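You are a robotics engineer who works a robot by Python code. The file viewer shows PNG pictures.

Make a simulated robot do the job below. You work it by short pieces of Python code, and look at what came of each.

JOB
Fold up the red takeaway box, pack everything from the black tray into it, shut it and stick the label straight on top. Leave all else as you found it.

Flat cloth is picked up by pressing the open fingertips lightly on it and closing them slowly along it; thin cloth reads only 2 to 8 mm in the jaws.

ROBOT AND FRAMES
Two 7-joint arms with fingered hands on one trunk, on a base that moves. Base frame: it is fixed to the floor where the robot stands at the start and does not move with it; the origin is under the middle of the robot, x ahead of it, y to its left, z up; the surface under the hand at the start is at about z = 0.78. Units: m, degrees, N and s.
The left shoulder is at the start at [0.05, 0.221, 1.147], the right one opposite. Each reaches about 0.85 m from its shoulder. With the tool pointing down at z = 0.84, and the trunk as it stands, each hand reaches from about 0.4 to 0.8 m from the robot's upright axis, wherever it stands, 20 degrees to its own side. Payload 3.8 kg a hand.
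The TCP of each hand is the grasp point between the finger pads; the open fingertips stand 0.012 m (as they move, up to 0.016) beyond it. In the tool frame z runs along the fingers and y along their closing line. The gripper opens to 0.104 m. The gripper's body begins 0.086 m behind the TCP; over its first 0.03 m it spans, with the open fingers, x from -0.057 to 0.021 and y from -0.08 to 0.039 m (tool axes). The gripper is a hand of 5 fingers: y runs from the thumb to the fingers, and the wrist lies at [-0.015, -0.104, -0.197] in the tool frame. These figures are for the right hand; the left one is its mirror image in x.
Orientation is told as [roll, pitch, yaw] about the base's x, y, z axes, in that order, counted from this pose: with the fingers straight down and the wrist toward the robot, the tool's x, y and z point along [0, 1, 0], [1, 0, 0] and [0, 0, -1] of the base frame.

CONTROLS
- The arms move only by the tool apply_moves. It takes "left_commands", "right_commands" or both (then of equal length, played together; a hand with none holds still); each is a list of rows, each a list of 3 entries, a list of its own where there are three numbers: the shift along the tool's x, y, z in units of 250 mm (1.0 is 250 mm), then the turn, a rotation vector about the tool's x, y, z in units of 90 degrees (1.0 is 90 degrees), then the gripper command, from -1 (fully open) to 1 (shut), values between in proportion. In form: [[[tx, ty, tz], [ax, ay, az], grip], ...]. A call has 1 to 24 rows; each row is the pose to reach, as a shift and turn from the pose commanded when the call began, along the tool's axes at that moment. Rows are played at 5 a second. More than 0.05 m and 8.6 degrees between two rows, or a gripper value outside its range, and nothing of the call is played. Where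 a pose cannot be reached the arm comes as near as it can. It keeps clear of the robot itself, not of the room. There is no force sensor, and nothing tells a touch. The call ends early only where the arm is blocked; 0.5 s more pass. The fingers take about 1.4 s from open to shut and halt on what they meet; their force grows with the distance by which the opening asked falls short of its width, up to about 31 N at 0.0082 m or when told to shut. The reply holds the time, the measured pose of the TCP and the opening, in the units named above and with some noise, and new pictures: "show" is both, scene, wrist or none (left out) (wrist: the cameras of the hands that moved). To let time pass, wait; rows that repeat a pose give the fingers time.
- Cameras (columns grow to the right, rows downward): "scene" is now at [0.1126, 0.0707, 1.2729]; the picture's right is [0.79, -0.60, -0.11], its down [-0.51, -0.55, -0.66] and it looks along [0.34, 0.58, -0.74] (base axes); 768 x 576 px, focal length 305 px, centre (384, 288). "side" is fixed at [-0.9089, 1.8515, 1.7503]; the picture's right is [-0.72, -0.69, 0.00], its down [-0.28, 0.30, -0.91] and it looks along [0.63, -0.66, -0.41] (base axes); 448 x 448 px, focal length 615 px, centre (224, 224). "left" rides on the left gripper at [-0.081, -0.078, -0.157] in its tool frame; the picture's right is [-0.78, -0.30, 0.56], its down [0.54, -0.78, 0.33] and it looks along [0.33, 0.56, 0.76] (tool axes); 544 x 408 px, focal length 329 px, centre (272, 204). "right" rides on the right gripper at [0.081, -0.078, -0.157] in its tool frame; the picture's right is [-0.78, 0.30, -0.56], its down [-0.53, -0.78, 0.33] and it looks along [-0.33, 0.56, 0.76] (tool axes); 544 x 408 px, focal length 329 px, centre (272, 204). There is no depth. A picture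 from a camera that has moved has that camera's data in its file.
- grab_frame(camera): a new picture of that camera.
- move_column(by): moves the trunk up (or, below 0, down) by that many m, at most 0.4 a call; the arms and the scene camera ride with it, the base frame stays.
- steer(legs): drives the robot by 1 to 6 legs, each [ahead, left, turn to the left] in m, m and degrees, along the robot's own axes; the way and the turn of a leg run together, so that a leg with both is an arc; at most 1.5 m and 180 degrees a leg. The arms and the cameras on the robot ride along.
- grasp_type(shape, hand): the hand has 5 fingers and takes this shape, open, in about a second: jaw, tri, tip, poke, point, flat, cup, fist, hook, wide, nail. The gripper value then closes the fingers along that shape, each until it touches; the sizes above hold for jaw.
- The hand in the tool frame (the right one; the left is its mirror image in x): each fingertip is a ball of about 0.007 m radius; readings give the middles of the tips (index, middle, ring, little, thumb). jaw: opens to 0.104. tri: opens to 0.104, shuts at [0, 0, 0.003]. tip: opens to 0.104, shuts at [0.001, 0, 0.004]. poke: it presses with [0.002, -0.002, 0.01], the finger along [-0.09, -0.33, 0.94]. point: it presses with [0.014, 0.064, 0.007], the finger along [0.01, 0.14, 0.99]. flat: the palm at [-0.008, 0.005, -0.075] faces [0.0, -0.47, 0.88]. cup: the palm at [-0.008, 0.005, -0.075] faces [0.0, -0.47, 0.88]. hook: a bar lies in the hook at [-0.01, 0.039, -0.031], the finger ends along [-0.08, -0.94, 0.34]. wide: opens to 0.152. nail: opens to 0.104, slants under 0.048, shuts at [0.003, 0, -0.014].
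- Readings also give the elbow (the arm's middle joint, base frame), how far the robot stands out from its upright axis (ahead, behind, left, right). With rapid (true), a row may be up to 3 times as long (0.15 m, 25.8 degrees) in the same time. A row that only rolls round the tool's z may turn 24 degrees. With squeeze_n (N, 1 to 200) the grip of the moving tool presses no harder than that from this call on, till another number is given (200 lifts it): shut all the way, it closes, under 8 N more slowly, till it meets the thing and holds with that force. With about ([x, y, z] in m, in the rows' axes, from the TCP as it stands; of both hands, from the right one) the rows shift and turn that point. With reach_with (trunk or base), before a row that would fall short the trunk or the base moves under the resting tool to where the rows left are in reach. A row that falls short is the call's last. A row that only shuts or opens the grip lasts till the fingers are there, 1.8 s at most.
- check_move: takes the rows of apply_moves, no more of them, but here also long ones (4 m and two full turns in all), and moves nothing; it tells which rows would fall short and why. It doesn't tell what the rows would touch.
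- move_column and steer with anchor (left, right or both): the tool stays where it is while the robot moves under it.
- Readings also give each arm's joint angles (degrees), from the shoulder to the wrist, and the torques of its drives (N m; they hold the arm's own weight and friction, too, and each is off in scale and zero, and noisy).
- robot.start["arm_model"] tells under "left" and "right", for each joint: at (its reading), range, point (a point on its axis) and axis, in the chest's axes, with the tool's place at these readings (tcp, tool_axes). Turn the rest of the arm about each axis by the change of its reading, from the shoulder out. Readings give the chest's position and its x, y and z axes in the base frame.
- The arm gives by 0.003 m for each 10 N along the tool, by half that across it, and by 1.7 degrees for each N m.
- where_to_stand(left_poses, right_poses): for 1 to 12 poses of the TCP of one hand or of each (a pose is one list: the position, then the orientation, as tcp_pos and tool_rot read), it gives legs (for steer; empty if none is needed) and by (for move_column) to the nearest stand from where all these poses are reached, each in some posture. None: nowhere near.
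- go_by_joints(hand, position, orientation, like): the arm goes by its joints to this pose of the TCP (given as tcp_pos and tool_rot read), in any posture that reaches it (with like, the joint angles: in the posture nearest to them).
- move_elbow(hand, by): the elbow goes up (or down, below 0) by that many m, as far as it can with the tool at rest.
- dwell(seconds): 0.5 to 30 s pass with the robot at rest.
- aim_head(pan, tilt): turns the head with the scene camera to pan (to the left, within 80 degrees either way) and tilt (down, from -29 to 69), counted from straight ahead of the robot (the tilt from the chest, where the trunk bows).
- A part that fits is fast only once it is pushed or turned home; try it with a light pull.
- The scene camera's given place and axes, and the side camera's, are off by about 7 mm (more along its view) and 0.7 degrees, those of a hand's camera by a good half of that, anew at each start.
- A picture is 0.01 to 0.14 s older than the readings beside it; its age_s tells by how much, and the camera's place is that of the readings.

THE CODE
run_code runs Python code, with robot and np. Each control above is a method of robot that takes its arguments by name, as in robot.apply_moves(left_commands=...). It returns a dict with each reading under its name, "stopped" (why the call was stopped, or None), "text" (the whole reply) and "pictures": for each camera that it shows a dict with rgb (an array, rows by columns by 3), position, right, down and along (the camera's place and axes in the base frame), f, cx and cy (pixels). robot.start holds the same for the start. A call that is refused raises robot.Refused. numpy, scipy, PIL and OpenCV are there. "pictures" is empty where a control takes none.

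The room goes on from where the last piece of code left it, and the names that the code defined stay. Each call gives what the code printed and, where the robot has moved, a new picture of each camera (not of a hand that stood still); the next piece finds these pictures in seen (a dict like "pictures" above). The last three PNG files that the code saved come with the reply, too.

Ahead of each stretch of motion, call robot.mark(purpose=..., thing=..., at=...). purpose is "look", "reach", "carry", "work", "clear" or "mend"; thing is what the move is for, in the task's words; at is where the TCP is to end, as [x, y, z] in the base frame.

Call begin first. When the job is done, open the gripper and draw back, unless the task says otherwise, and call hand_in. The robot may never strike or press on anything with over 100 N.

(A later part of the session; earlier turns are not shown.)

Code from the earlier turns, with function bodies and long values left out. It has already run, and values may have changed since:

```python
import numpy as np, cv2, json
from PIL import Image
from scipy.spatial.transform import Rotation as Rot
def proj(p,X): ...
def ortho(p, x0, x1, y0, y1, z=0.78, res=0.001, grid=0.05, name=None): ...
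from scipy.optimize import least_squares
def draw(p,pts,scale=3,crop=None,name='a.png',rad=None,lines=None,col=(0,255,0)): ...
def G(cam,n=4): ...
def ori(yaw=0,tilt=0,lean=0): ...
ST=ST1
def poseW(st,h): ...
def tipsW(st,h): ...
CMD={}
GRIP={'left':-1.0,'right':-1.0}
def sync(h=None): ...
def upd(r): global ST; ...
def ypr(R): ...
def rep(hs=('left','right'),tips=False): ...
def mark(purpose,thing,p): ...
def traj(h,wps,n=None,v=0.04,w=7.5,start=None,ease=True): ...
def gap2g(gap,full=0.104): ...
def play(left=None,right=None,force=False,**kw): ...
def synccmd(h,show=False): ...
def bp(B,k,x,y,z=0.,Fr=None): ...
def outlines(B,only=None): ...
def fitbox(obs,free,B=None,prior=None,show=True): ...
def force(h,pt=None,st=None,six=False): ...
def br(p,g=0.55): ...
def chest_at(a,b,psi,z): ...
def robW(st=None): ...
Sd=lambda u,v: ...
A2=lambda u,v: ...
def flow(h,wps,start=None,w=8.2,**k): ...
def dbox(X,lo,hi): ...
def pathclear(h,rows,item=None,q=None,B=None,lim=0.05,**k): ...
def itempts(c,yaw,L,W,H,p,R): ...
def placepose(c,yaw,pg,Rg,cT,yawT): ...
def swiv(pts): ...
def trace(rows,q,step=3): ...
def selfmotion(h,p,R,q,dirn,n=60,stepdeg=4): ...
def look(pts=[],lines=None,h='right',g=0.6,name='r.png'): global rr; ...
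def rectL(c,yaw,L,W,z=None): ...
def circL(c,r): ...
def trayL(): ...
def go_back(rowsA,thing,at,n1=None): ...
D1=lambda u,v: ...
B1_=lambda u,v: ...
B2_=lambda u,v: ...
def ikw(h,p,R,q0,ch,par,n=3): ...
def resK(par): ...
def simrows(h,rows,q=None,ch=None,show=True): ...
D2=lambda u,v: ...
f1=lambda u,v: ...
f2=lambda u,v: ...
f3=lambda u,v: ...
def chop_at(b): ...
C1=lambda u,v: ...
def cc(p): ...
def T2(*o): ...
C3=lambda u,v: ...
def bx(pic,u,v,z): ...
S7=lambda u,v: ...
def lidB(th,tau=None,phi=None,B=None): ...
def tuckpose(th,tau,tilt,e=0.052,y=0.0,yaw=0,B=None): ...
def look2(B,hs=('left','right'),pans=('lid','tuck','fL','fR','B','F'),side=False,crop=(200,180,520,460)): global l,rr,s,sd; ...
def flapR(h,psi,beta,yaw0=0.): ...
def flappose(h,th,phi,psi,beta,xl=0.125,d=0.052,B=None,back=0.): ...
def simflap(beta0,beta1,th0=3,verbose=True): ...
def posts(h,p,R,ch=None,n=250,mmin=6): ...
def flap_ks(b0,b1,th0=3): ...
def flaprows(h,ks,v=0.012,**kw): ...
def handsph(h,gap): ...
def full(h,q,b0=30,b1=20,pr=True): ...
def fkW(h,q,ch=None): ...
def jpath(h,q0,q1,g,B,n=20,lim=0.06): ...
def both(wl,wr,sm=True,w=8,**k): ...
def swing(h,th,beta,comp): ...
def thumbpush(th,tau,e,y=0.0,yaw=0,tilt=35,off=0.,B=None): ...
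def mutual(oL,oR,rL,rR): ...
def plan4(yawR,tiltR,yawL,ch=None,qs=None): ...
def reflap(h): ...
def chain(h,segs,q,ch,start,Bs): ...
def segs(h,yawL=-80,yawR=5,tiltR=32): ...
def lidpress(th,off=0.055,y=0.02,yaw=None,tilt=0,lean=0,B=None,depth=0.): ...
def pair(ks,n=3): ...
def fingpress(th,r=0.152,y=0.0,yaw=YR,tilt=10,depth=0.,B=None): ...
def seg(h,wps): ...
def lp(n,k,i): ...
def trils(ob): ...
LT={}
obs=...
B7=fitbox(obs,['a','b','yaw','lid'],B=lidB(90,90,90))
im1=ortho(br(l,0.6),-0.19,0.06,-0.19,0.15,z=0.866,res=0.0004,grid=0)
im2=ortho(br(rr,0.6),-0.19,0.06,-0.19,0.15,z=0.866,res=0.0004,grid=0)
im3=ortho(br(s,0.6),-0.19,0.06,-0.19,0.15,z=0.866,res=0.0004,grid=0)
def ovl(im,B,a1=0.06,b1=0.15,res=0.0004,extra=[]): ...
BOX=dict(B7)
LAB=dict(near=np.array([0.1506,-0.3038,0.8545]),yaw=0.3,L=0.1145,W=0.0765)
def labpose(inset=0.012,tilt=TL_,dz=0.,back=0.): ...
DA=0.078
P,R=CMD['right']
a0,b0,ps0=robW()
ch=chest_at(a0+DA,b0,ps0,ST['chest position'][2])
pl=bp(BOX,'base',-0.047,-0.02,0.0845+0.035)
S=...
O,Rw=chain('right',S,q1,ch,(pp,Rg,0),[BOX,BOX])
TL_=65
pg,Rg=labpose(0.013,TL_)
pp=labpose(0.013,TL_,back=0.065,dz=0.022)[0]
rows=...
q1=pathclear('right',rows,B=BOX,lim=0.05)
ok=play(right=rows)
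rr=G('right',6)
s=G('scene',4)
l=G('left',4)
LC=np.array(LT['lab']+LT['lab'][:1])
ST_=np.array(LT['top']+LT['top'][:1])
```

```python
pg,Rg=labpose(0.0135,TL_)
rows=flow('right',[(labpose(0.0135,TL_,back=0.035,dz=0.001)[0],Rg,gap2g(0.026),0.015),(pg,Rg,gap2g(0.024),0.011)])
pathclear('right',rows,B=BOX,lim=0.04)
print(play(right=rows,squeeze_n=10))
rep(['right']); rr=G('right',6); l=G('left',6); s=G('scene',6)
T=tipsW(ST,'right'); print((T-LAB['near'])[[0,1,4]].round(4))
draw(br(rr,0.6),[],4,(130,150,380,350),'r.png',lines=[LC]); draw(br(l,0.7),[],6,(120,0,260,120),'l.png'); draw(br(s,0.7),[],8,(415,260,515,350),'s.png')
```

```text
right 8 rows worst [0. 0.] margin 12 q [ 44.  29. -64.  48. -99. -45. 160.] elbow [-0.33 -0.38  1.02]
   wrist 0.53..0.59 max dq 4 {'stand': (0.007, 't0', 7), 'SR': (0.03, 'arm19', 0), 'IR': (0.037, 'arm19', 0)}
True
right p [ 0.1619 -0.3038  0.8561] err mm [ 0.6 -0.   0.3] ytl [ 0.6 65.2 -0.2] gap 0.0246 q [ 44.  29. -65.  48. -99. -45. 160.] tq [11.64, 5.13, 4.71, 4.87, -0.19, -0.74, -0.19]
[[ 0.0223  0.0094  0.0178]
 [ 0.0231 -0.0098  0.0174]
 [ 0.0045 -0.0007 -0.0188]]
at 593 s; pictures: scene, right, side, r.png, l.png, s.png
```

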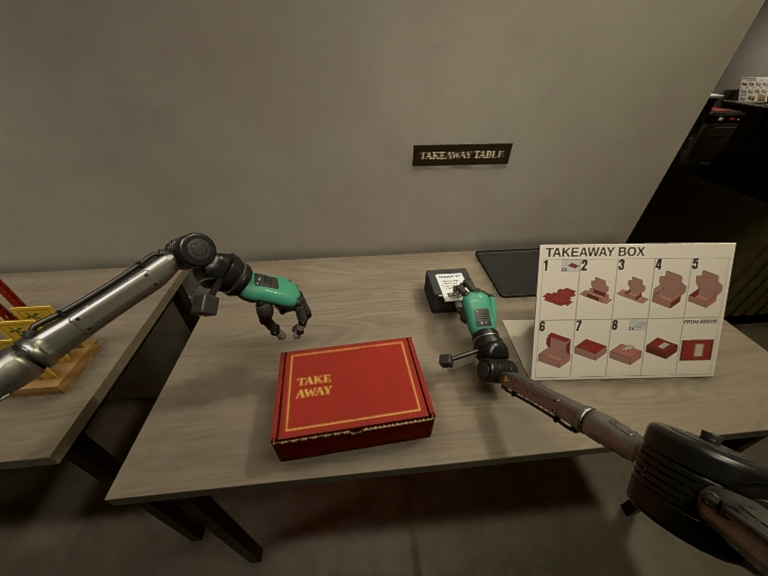

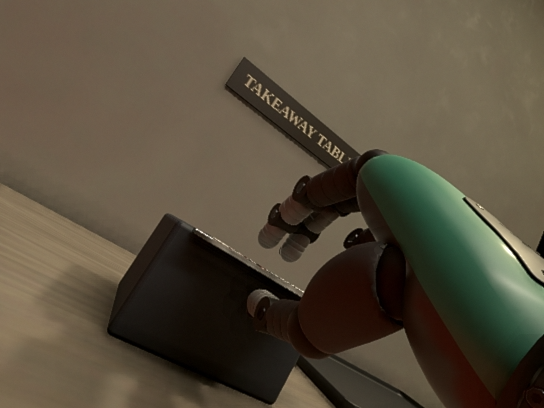

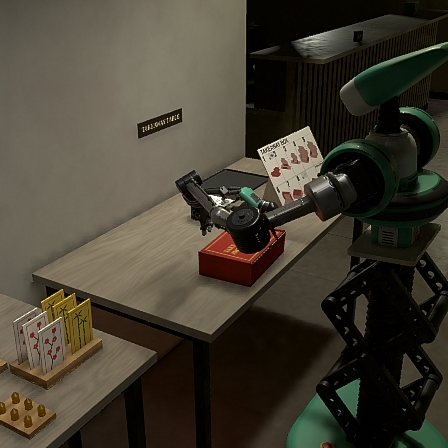

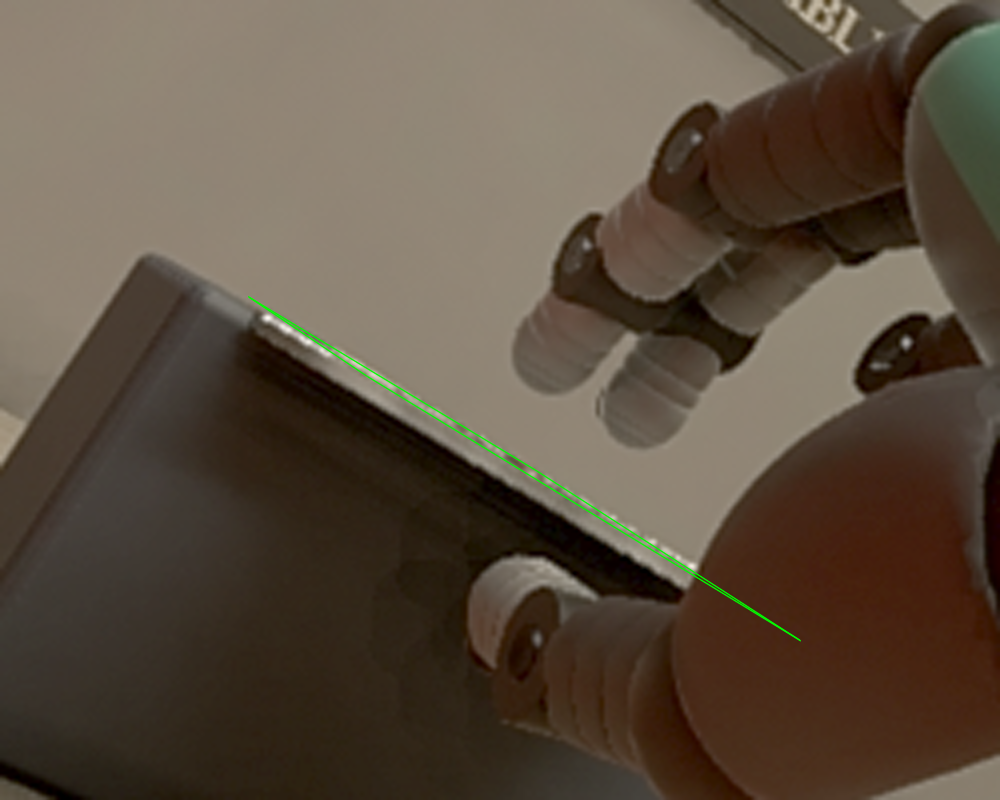

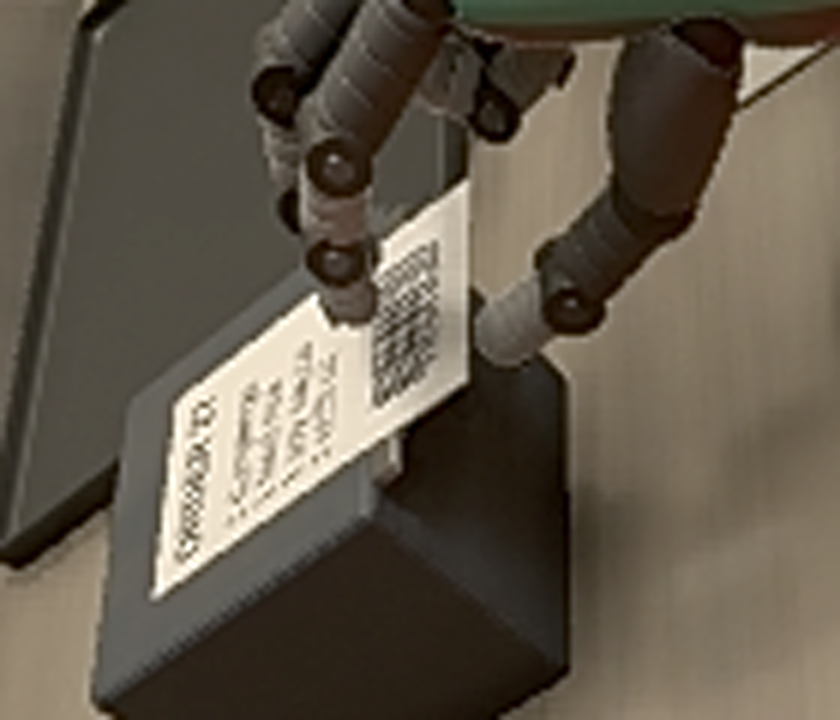

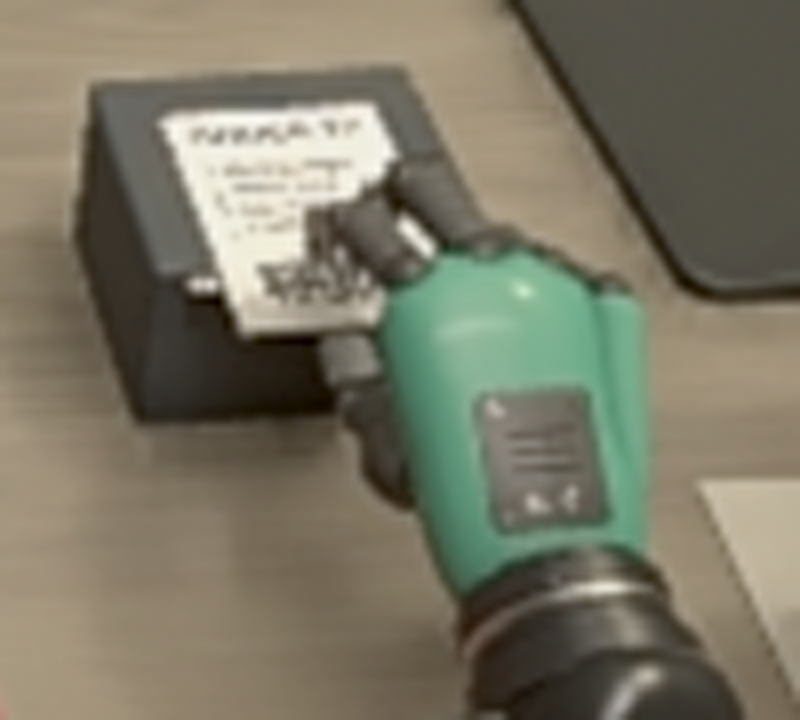

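```python
P,R=CMD['right']
mark('carry','label',bp(BOX,'base',-0.047,-0.02,0.12))
rows=[(P,R,1.0)]+traj('right',[(P+[-0.012,0,0.007],R,1.0,0.003)],start=(P,R,1.0))
print(len(rows),play(right=rows,squeeze_n=12))
def looklab():
    global rr,l,s
    rep(['right']); print(force('right'),ST['right_fingertips']); rr=G('right',4); l=G('left',4); s=G('scene',4)
looklab()
draw(br(rr,0.6),[],4,(130,150,380,350),'r.png',lines=[LC]); draw(br(l,0.7),[],6,(120,0,260,120),'l.png',lines=[LC]); draw(br(s,0.7),[],8,(415,260,515,350),'s.png')
```

```text
7 True
right p [ 0.1507 -0.306   0.8622] err mm [ 1.4 -2.3 -0.6] ytl [-0.1 65.1 -0.2] gap 0.0001 q [ 41.  32. -62.  55. -96. -44. 155.] tq [10.25, 4.77, 4.29, 5.05, -0.32, -0.41, -0.19]
[ 0.8 -0.5  1.9] [[0.0088, 0.0044, 0.0045], [-0.0092, 0.004, 0.0027], [-0.0247, -0.005, -0.0641], [-0.0352, -0.0062, -0.0694], [-0.0003, -0.0078, 0.0018]]
at 596 s; pictures: scene, right, side, r.png, l.png, s.png
```

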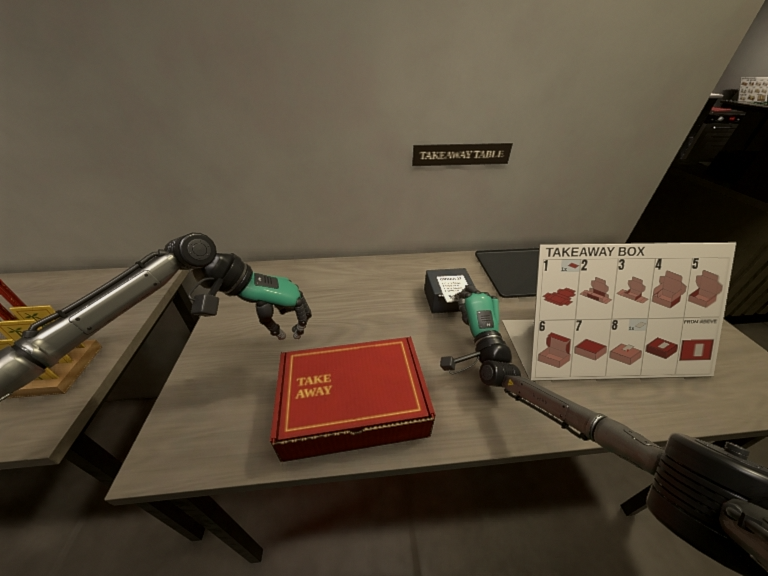

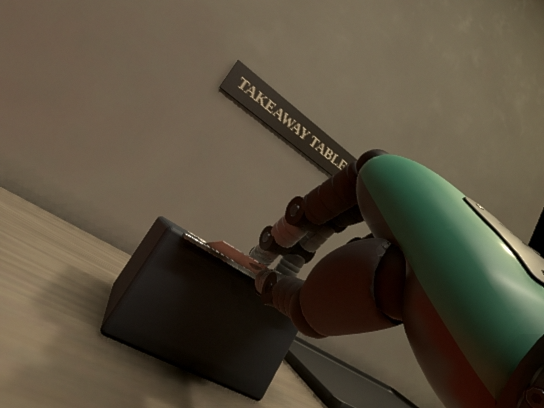

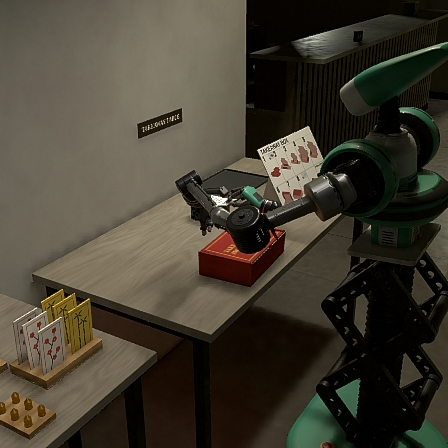

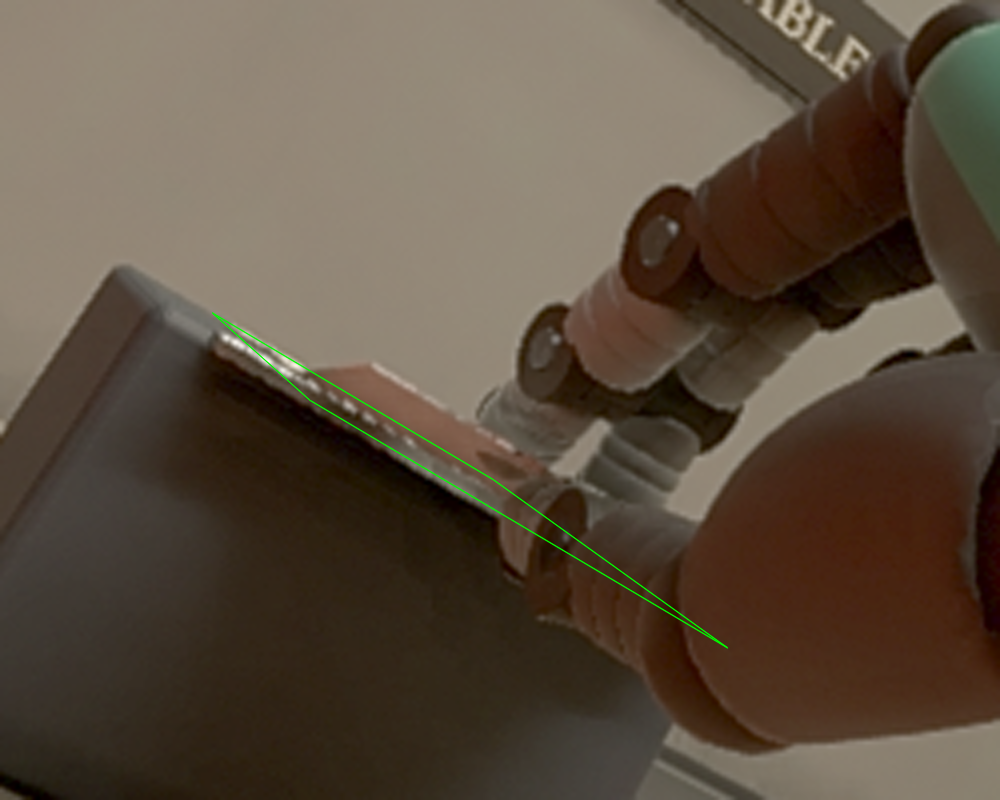

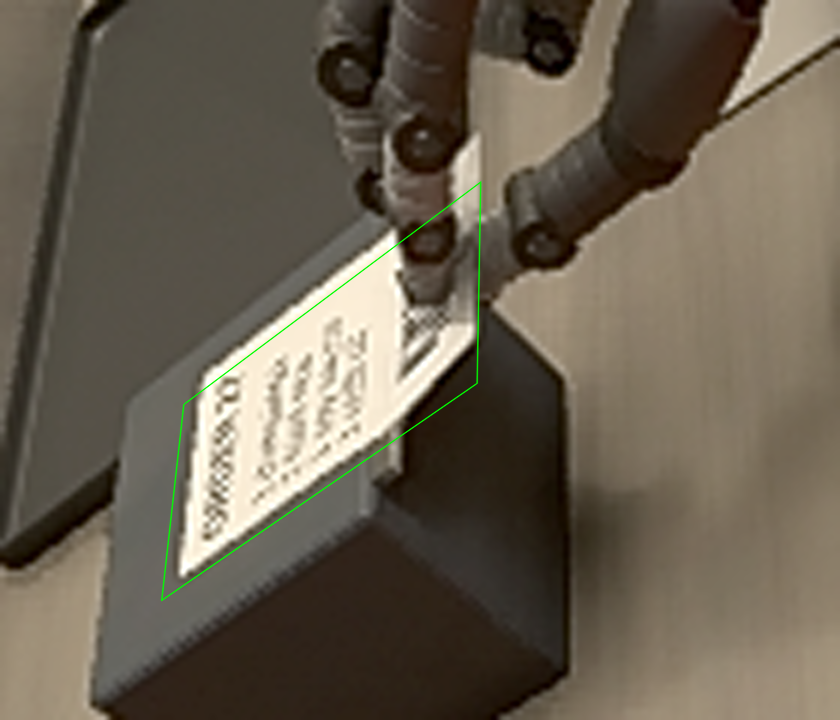

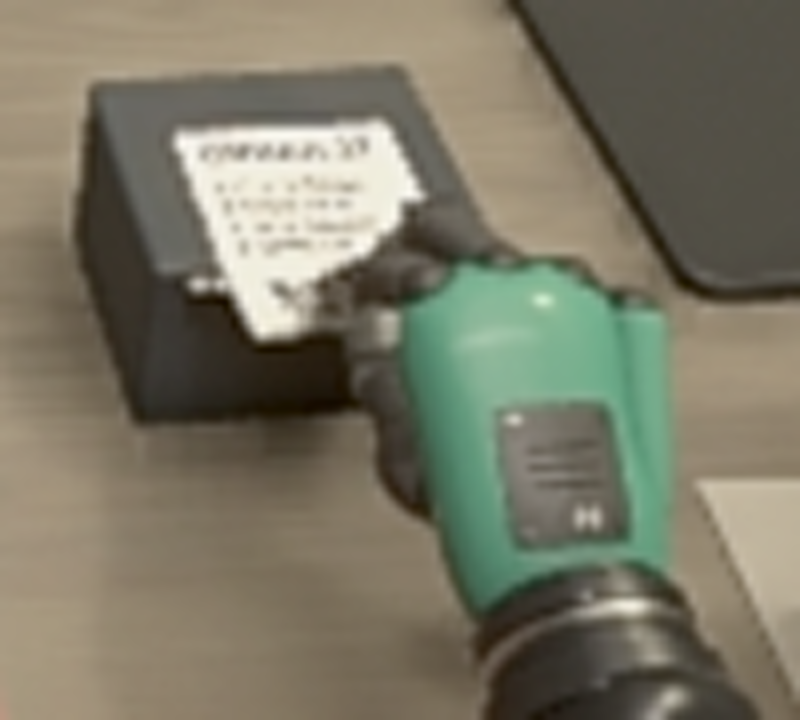

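```python
P,R=CMD['right']; R2=ori(2,70,0)
rows=flow('right',[(P+[-0.02,0,0.03],R,1.0,0.012),(P+[-0.06,0.012,0.095],ori(1,68,0),1.0,0.022),(np.array([0.03,-0.25,0.985]),R2,1.0,0.022)])
pathclear('right',rows,B=BOX,lim=0.04)
print(len(rows),play(right=rows))
looklab(); sd=G('side',4)
draw(br(rr,0.6),[],2,None,'r.png'); draw(br(l,0.7),[],2,None,'l.png'); draw(br(s,0.7),[],6,(380,220,540,360),'s.png')
```

```text
right 11 rows worst [0. 0.] margin 18 q [ 24.  53. -53. 107. -76. -51. 123.] elbow [-0.43 -0.48  1.04]
   wrist 0.42..0.57 max dq 7 {'stand': (0.021, 't0', 0), 'SR': (0.032, 'arm19', 0), 'IR': (0.039, 'arm19', 0)}
11 True
right p [ 0.0303 -0.251   0.9848] err mm [ 0.3 -1.  -0.2] ytl [ 1.8 69.8 -0.2] gap 0.0001 q [ 24.  54. -53. 107. -76. -51. 122.] tq [8.32, 6.59, 6.34, 5.62, -0.74, -0.32, -0.08]
[-1.3 -0.8 -0. ] [[0.0091, 0.0028, 0.0034], [-0.0083, 0.0038, 0.003], [-0.0257, -0.0054, -0.0654], [-0.037, -0.0058, -0.0711], [-0.0003, -0.0078, 0.0018]]
at 598 s; pictures: scene, right, side, r.png, l.png, s.png
```

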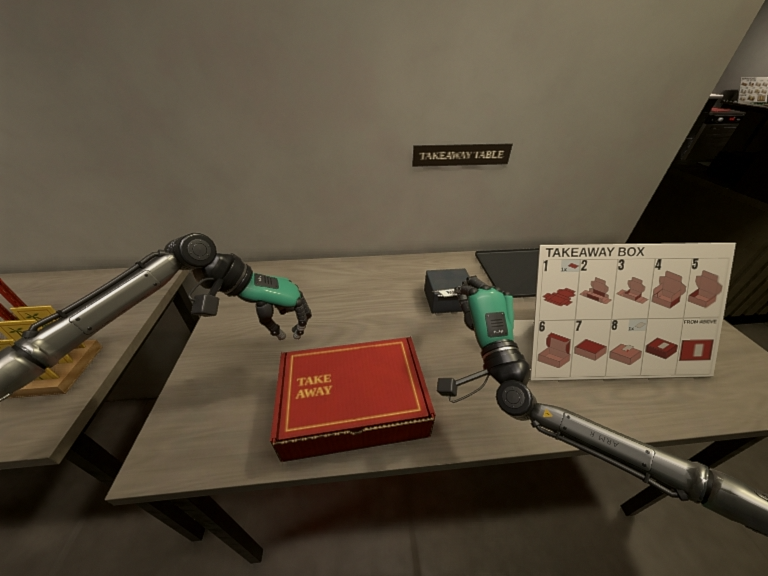

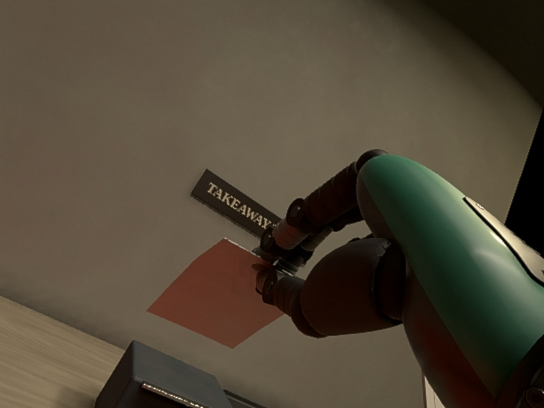

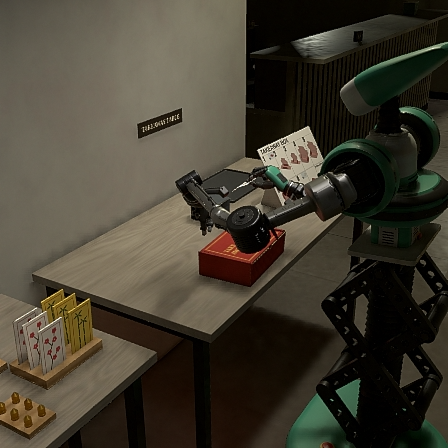

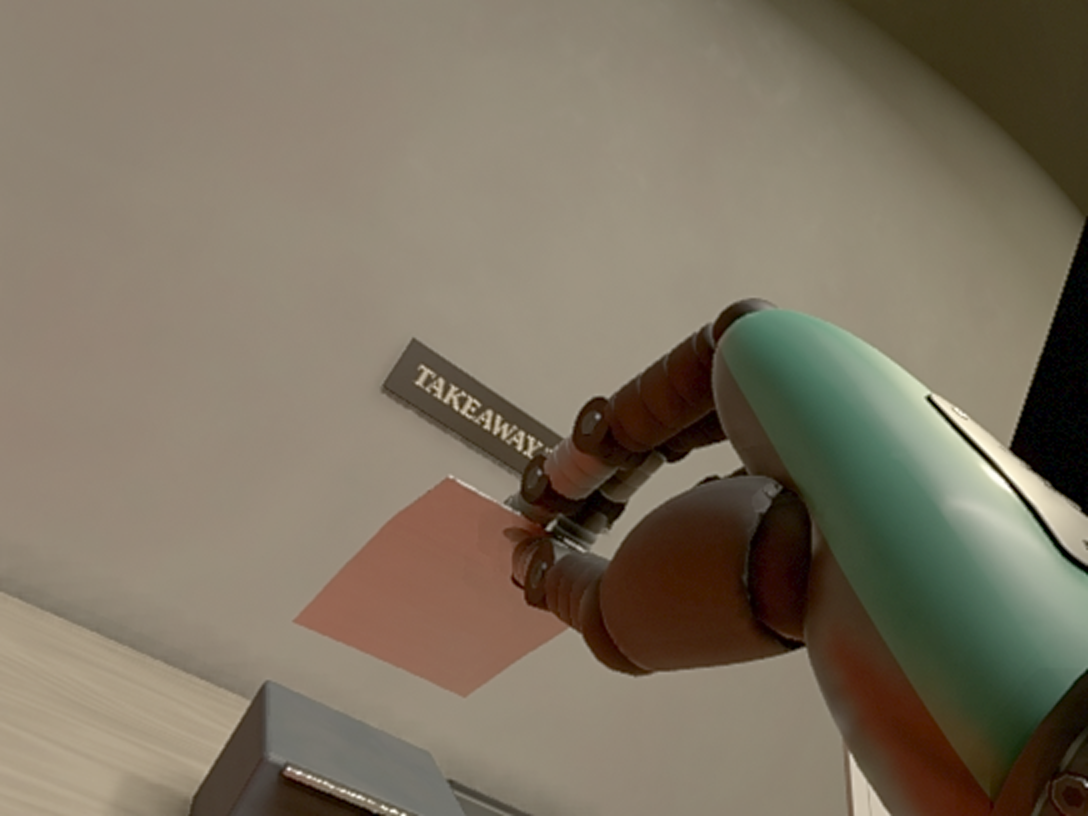

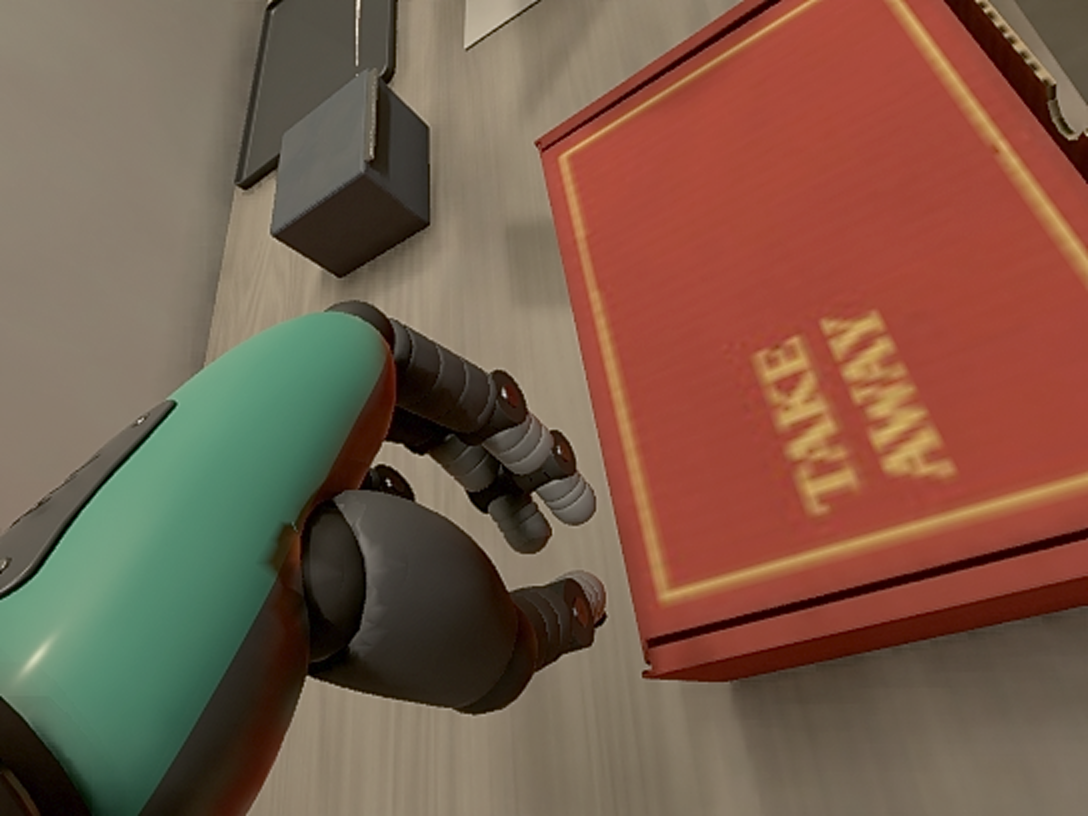

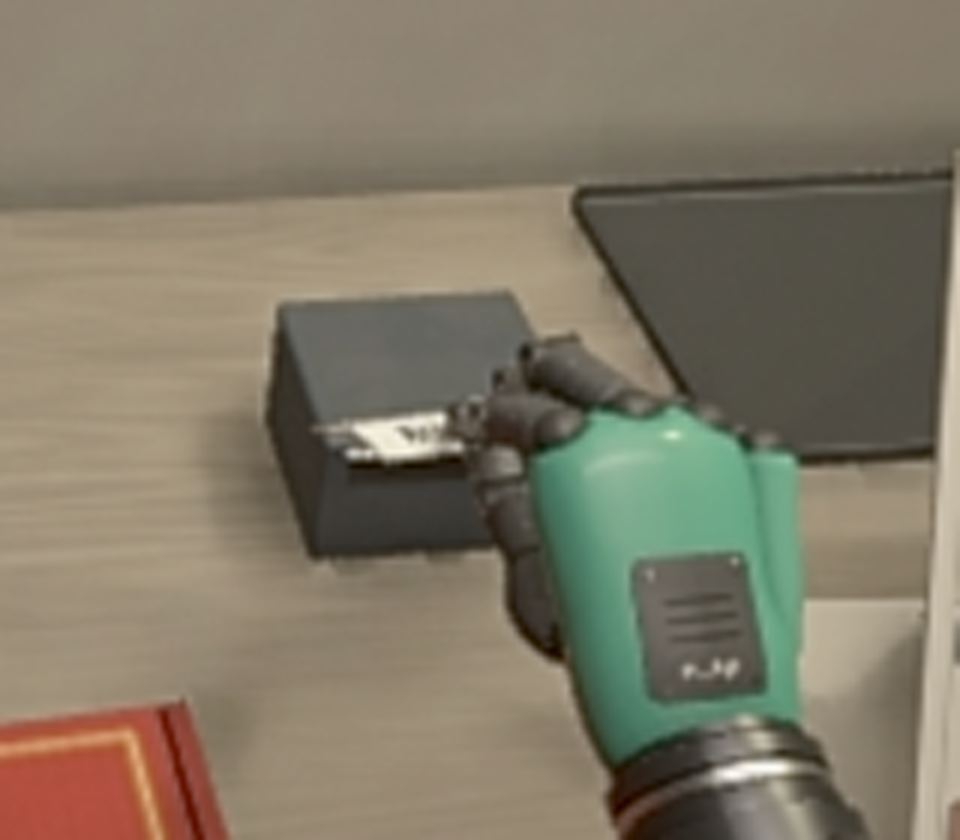

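```python
rr=G('right',8); sd=G('side',10); s=G('scene',8); l=G('left',6)
draw(br(rr,0.6),[],7,(135,220,305,360),'r.png'); draw(br(sd,0.7),[],14,(205,155,285,215),'s.png'); draw(br(l,0.7),[],10,(150,0,220,50),'l.png')
```

```text
at 598 s; pictures: r.png, s.png, l.png
```

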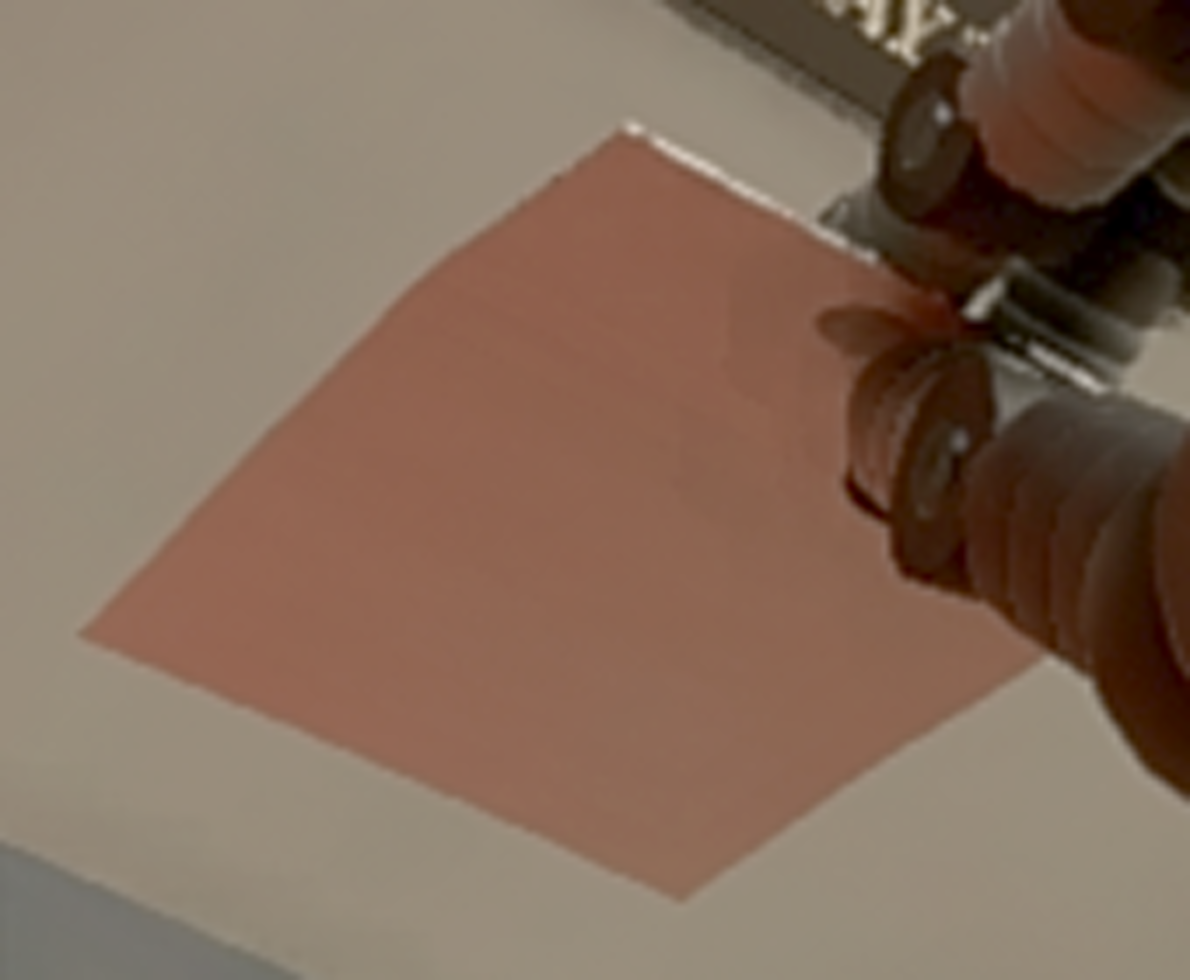

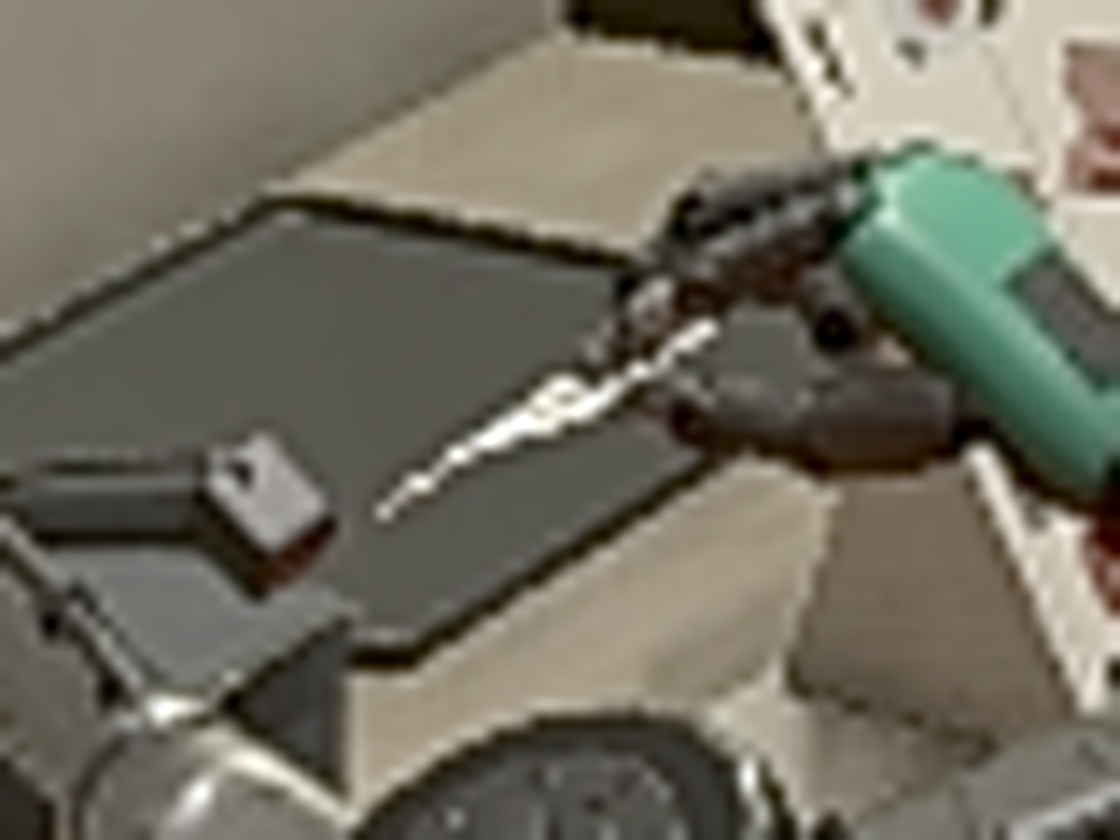

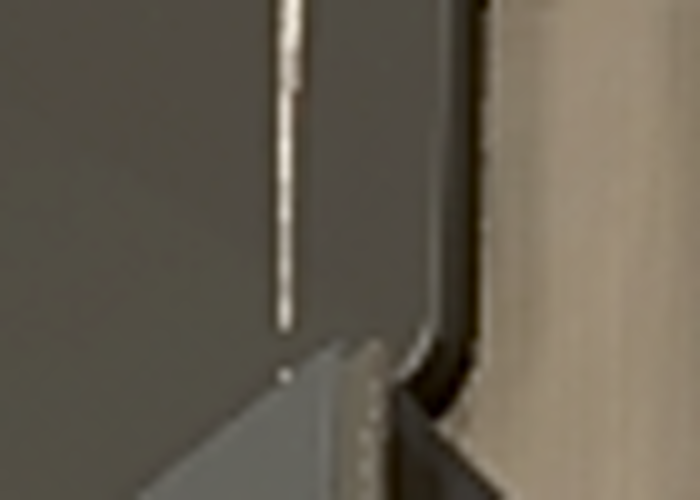

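```python
def labpts(x):
    c=np.array(x[:3]); R0=Rot.from_euler('ZYX',[x[3],x[5],x[4]],degrees=True).as_matrix(); ey=R0[:,1]; P=[c]
    for dp in(0,x[6],x[6]+x[7]):
        P.append(P[-1]+Rot.from_rotvec(ey*np.radians(dp)).apply(R0[:,0])*LAB['L']/3)
    P=np.array(P); return P+ey*LAB['W']/2,P-ey*LAB['W']/2
def labline(x):
    A,B=labpts(x); return [np.r_[A,B[::-1],A[:1]]]
def dline(u,a,b): d=(b-a)/np.linalg.norm(b-a); return (u-a)[0]*d[1]-(u-a)[1]*d[0]
c7=lambda u,v:np.array([135+u/7,220+v/7])
P,R=poseW(ST,'right'); T=tipsW(ST,'right'); pin=(T[0]+T[1]+2*T[4])/4
for cam in(rr,cc(rr)):
    def res(x):
        A,B=labpts(x); a=proj(cam,A); b=proj(cam,B); R0=Rot.from_euler('ZYX',[x[3],x[5],x[4]],degrees=True).as_matrix()
        r=list(a[0]-c7(627,127))+list((a[1]-c7(425,280))*0.4)+[dline(c7(425,280),a[1],a[2])]+list(a[3]-c7(78,635))+list(b[3]-c7(681,903))+[dline(c7(1048,655),b[1],b[2]),dline(c7(1100,390),a[0],b[0]),dline(c7(250,455),a[2],a[3])]
        r+=list((proj(s,A[0])-[380+385/6,220+461/6])*0.5)+list((proj(s,A[3])-[380+313/6,220+431/6])*0.5)+[((pin-x[:3])@R0[:,2])/0.002]
        return np.array(r)
    so=least_squares(res,list(pin-[0.013,0,-0.004])+[2,0,20,10,3],x_scale=[.001]*3+[1]*5); x=so.x
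    A,B=labpts(x); print(x.round(4),np.abs(so.fun).max().round(1),'near in tool',((x[:3]-P)@R).round(4),'far',((A[3]+B[3])/2-P).round(4))
draw(br(cam,0.6),[],7,(135,220,305,360),'r.png',lines=labline(x)); draw(br(s,0.7),[],8,(400,255,510,345),'s.png',lines=labline(x))
XL_=x; PL_,RL_=P,R
```

```text
[ 0.0236 -0.2516  0.9877  0.8643 -2.3525 25.7034 13.0335  2.7471] 0.8 near in tool [-0.0004  0.0004 -0.0073] far [ 0.086   0.     -0.0628]
[ 0.0265 -0.2528  0.985   0.7676 -1.9214 27.0583 12.2933  2.88  ] 0.7 near in tool [-0.0016 -0.0011 -0.0036] far [ 0.088  -0.0011 -0.067 ]
at 598 s; pictures: r.png, s.png
```

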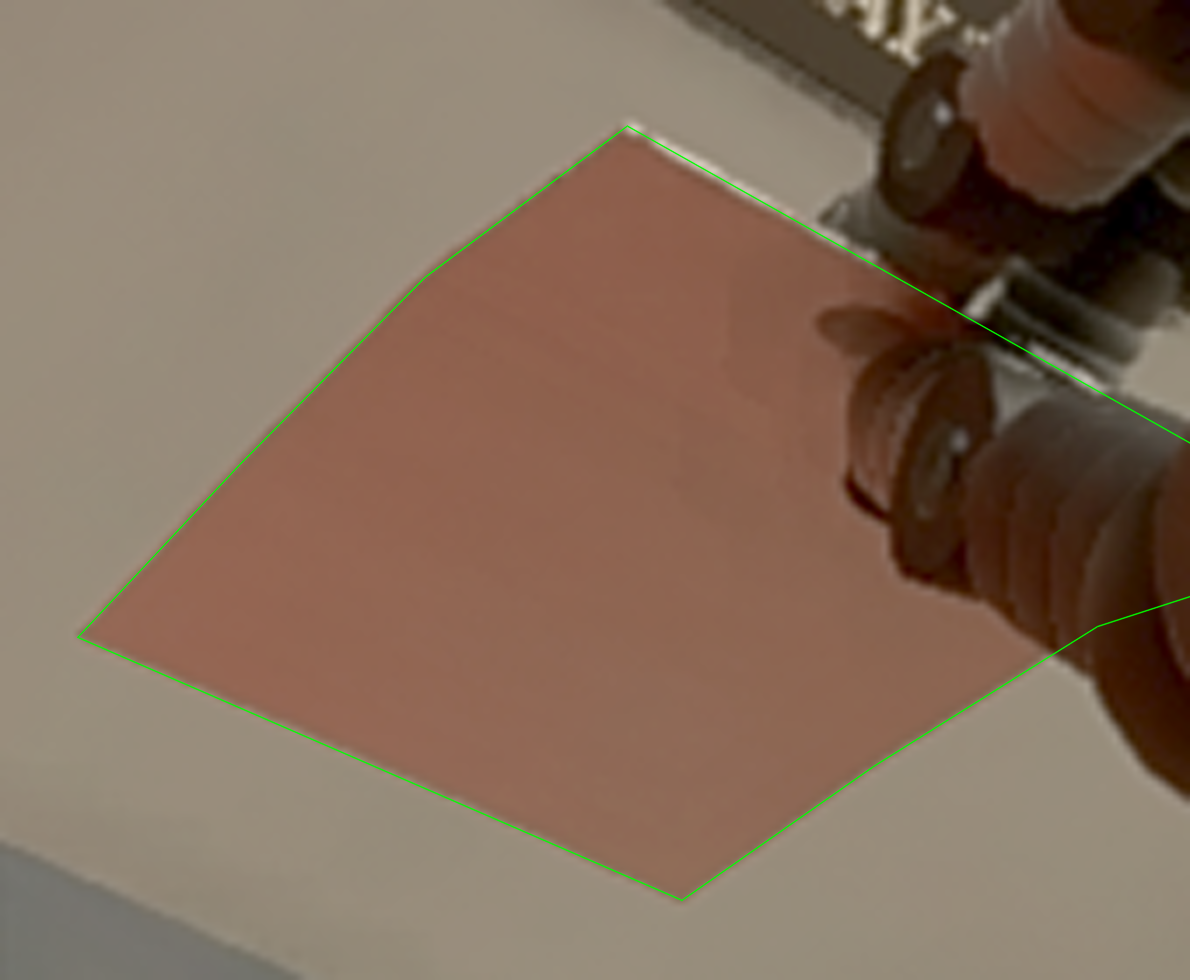

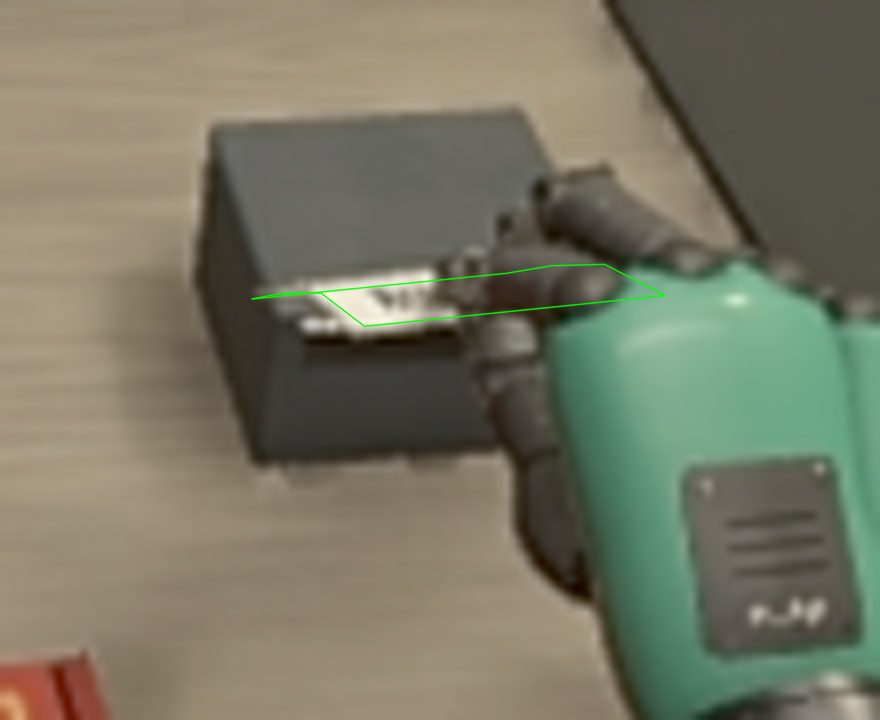

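```python
xm=(XL_+np.array([0.0236,-0.2516,0.9877,0.8643,-2.3525,25.7034,13.0335,2.7471]))/2
Rl0=Rot.from_euler('ZYX',[xm[3],xm[5],xm[4]],degrees=True).as_matrix(); EY=RL_.T@Rl0[:,1]; NEAR=RL_.T@(xm[:3]-PL_); A0=xm[5]+ypr(RL_)[1]
YT=-0.020; XFAR=0.056
def handfor(tilt,B=None):
    B=B or BOX; tgt=Rot.from_euler('z',B['yaw'],degrees=True).apply([0,1,0])
    so=least_squares(lambda v:ori(v[0],tilt,v[1])@EY-tgt,[3,0]); return ori(so.x[0],tilt,so.x[1])
def laypose(tilt,h1,dx=0.,dz=0.,B=None):
    B=B or BOX; R=handfor(tilt,B); al=np.radians(A0-tilt); sg=LAB['L']/3
    x=XFAR+dx-np.sqrt((2*sg)**2-h1**2)-sg*np.cos(al); z=0.0842+h1+sg*np.sin(al)+dz
    return bp(B,'base',x,YT,z)-R@NEAR,R
print(A0,ypr(handfor(74)),ypr(handfor(60)))
ph,Rh=laypose(74,0.046,dx=0.002,dz=0.013)
rows=flow('right',[(np.array([-0.045,-0.15,0.985]),ori(3,73,1),1,0.03),(ph+[0,-0.012,0.018],Rh,1,0.025),(ph,Rh,1,0.012)])
q1=pathclear('right',rows,B=BOX,lim=0.05)
for k in[(74,0.044),(70,0.03),(64,0.018),(60,0.009)]:
    p,R=laypose(*k); q1=pathclear('right',[(p,R,1)],q=q1,B=BOX,lim=0.03)
print(mutual(simrows('left',[CMD['left']+(GRIP['left'],)]*len(rows),show=False),simrows('right',rows,show=False),[CMD['left']+(GRIP['left'],)]*len(rows),rows))
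mark('carry','label',laypose(60,0.009)[0])
print(len(rows),play(right=rows))
TG=np.array([bp(BOX,'base',x,YT+y,0.0842) for x,y in[(XFAR,.038),(XFAR,-.038),(XFAR-LAB['L'],-.038),(XFAR-LAB['L'],.038),(XFAR,.038)]])
looklab()
draw(br(rr,0.6),[],2,None,'r.png',lines=[TG]); draw(br(l,0.7),[],2,None,'l.png',lines=[TG]); draw(br(s,0.7),[],6,(265,305,445,465),'s.png',lines=[TG])
```

```text
96.18083741725385 [ 3.5 74.   1.7] [ 3.1 60.   1.7]
right 14 rows worst [0. 0.] margin 30 q [ 16.  27. -69. 105. -95. -69. 108.] elbow [-0.45 -0.36  0.96]
   wrist 0.39..0.43 max dq 3 {'lid': (0.044, 't2', 13), 'tuck': (0.046, 't2', 13), 'F': (0.045, 't2', 13)}
right 1 rows worst [0. 0.] margin 42 q [ 15.  27. -70. 102. -96. -70. 110.] elbow [-0.45 -0.36  0.95]
   wrist 0.44..0.44 max dq 0 {'lid': (0.029, 't2', 0)}
right 1 rows worst [0. 0.] margin 40 q [ 14.  27. -70. 104. -93. -69. 108.] elbow [-0.46 -0.36  0.95]
   wrist 0.43..0.43 max dq 0 {'lid': (0.021, 't2', 0), 'tuck': (0.022, 't2', 0), 'F': (0.02, 't2', 0)}
right 1 rows worst [0. 0.] margin 37 q [ 12.  28. -68. 107. -87. -66. 103.] elbow [-0.47 -0.37  0.95]
   wrist 0.42..0.42 max dq 0 {'lid': (0.018, 't2', 0), 'tuck': (0.019, 't2', 0), 'F': (0.017, 't2', 0)}
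right 1 rows worst [0. 0.] margin 35 q [ 11.  28. -67. 109. -82. -65.  99.] elbow [-0.47 -0.37  0.95]
   wrist 0.41..0.41 max dq 0 {'lid': (0.015, 't2', 0), 'tuck': (0.016, 't2', 0), 'F': (0.013, 't2', 0)}
(np.float64(0.122), 13, (np.int64(22), np.int64(20)))
14 True
right p [-0.1002 -0.0428  0.9374] err mm [-0.6 -0.3 -0.6] ytl [ 3.4 73.7  1.3] gap 0.0001 q [ 15.  27. -69. 105. -95. -68. 107.] tq [5.18, -0.82, 3.0, 7.68, -0.89, -0.14, -0.12]
[-0.6 -0.4 -0.1] [[0.0091, 0.0028, 0.0034], [-0.0083, 0.0038, 0.003], [-0.0257, -0.0054, -0.0654], [-0.037, -0.0058, -0.0711], [-0.0003, -0.0078, 0.0018]]
at 601 s; pictures: scene, right, side, r.png, l.png, s.png
```

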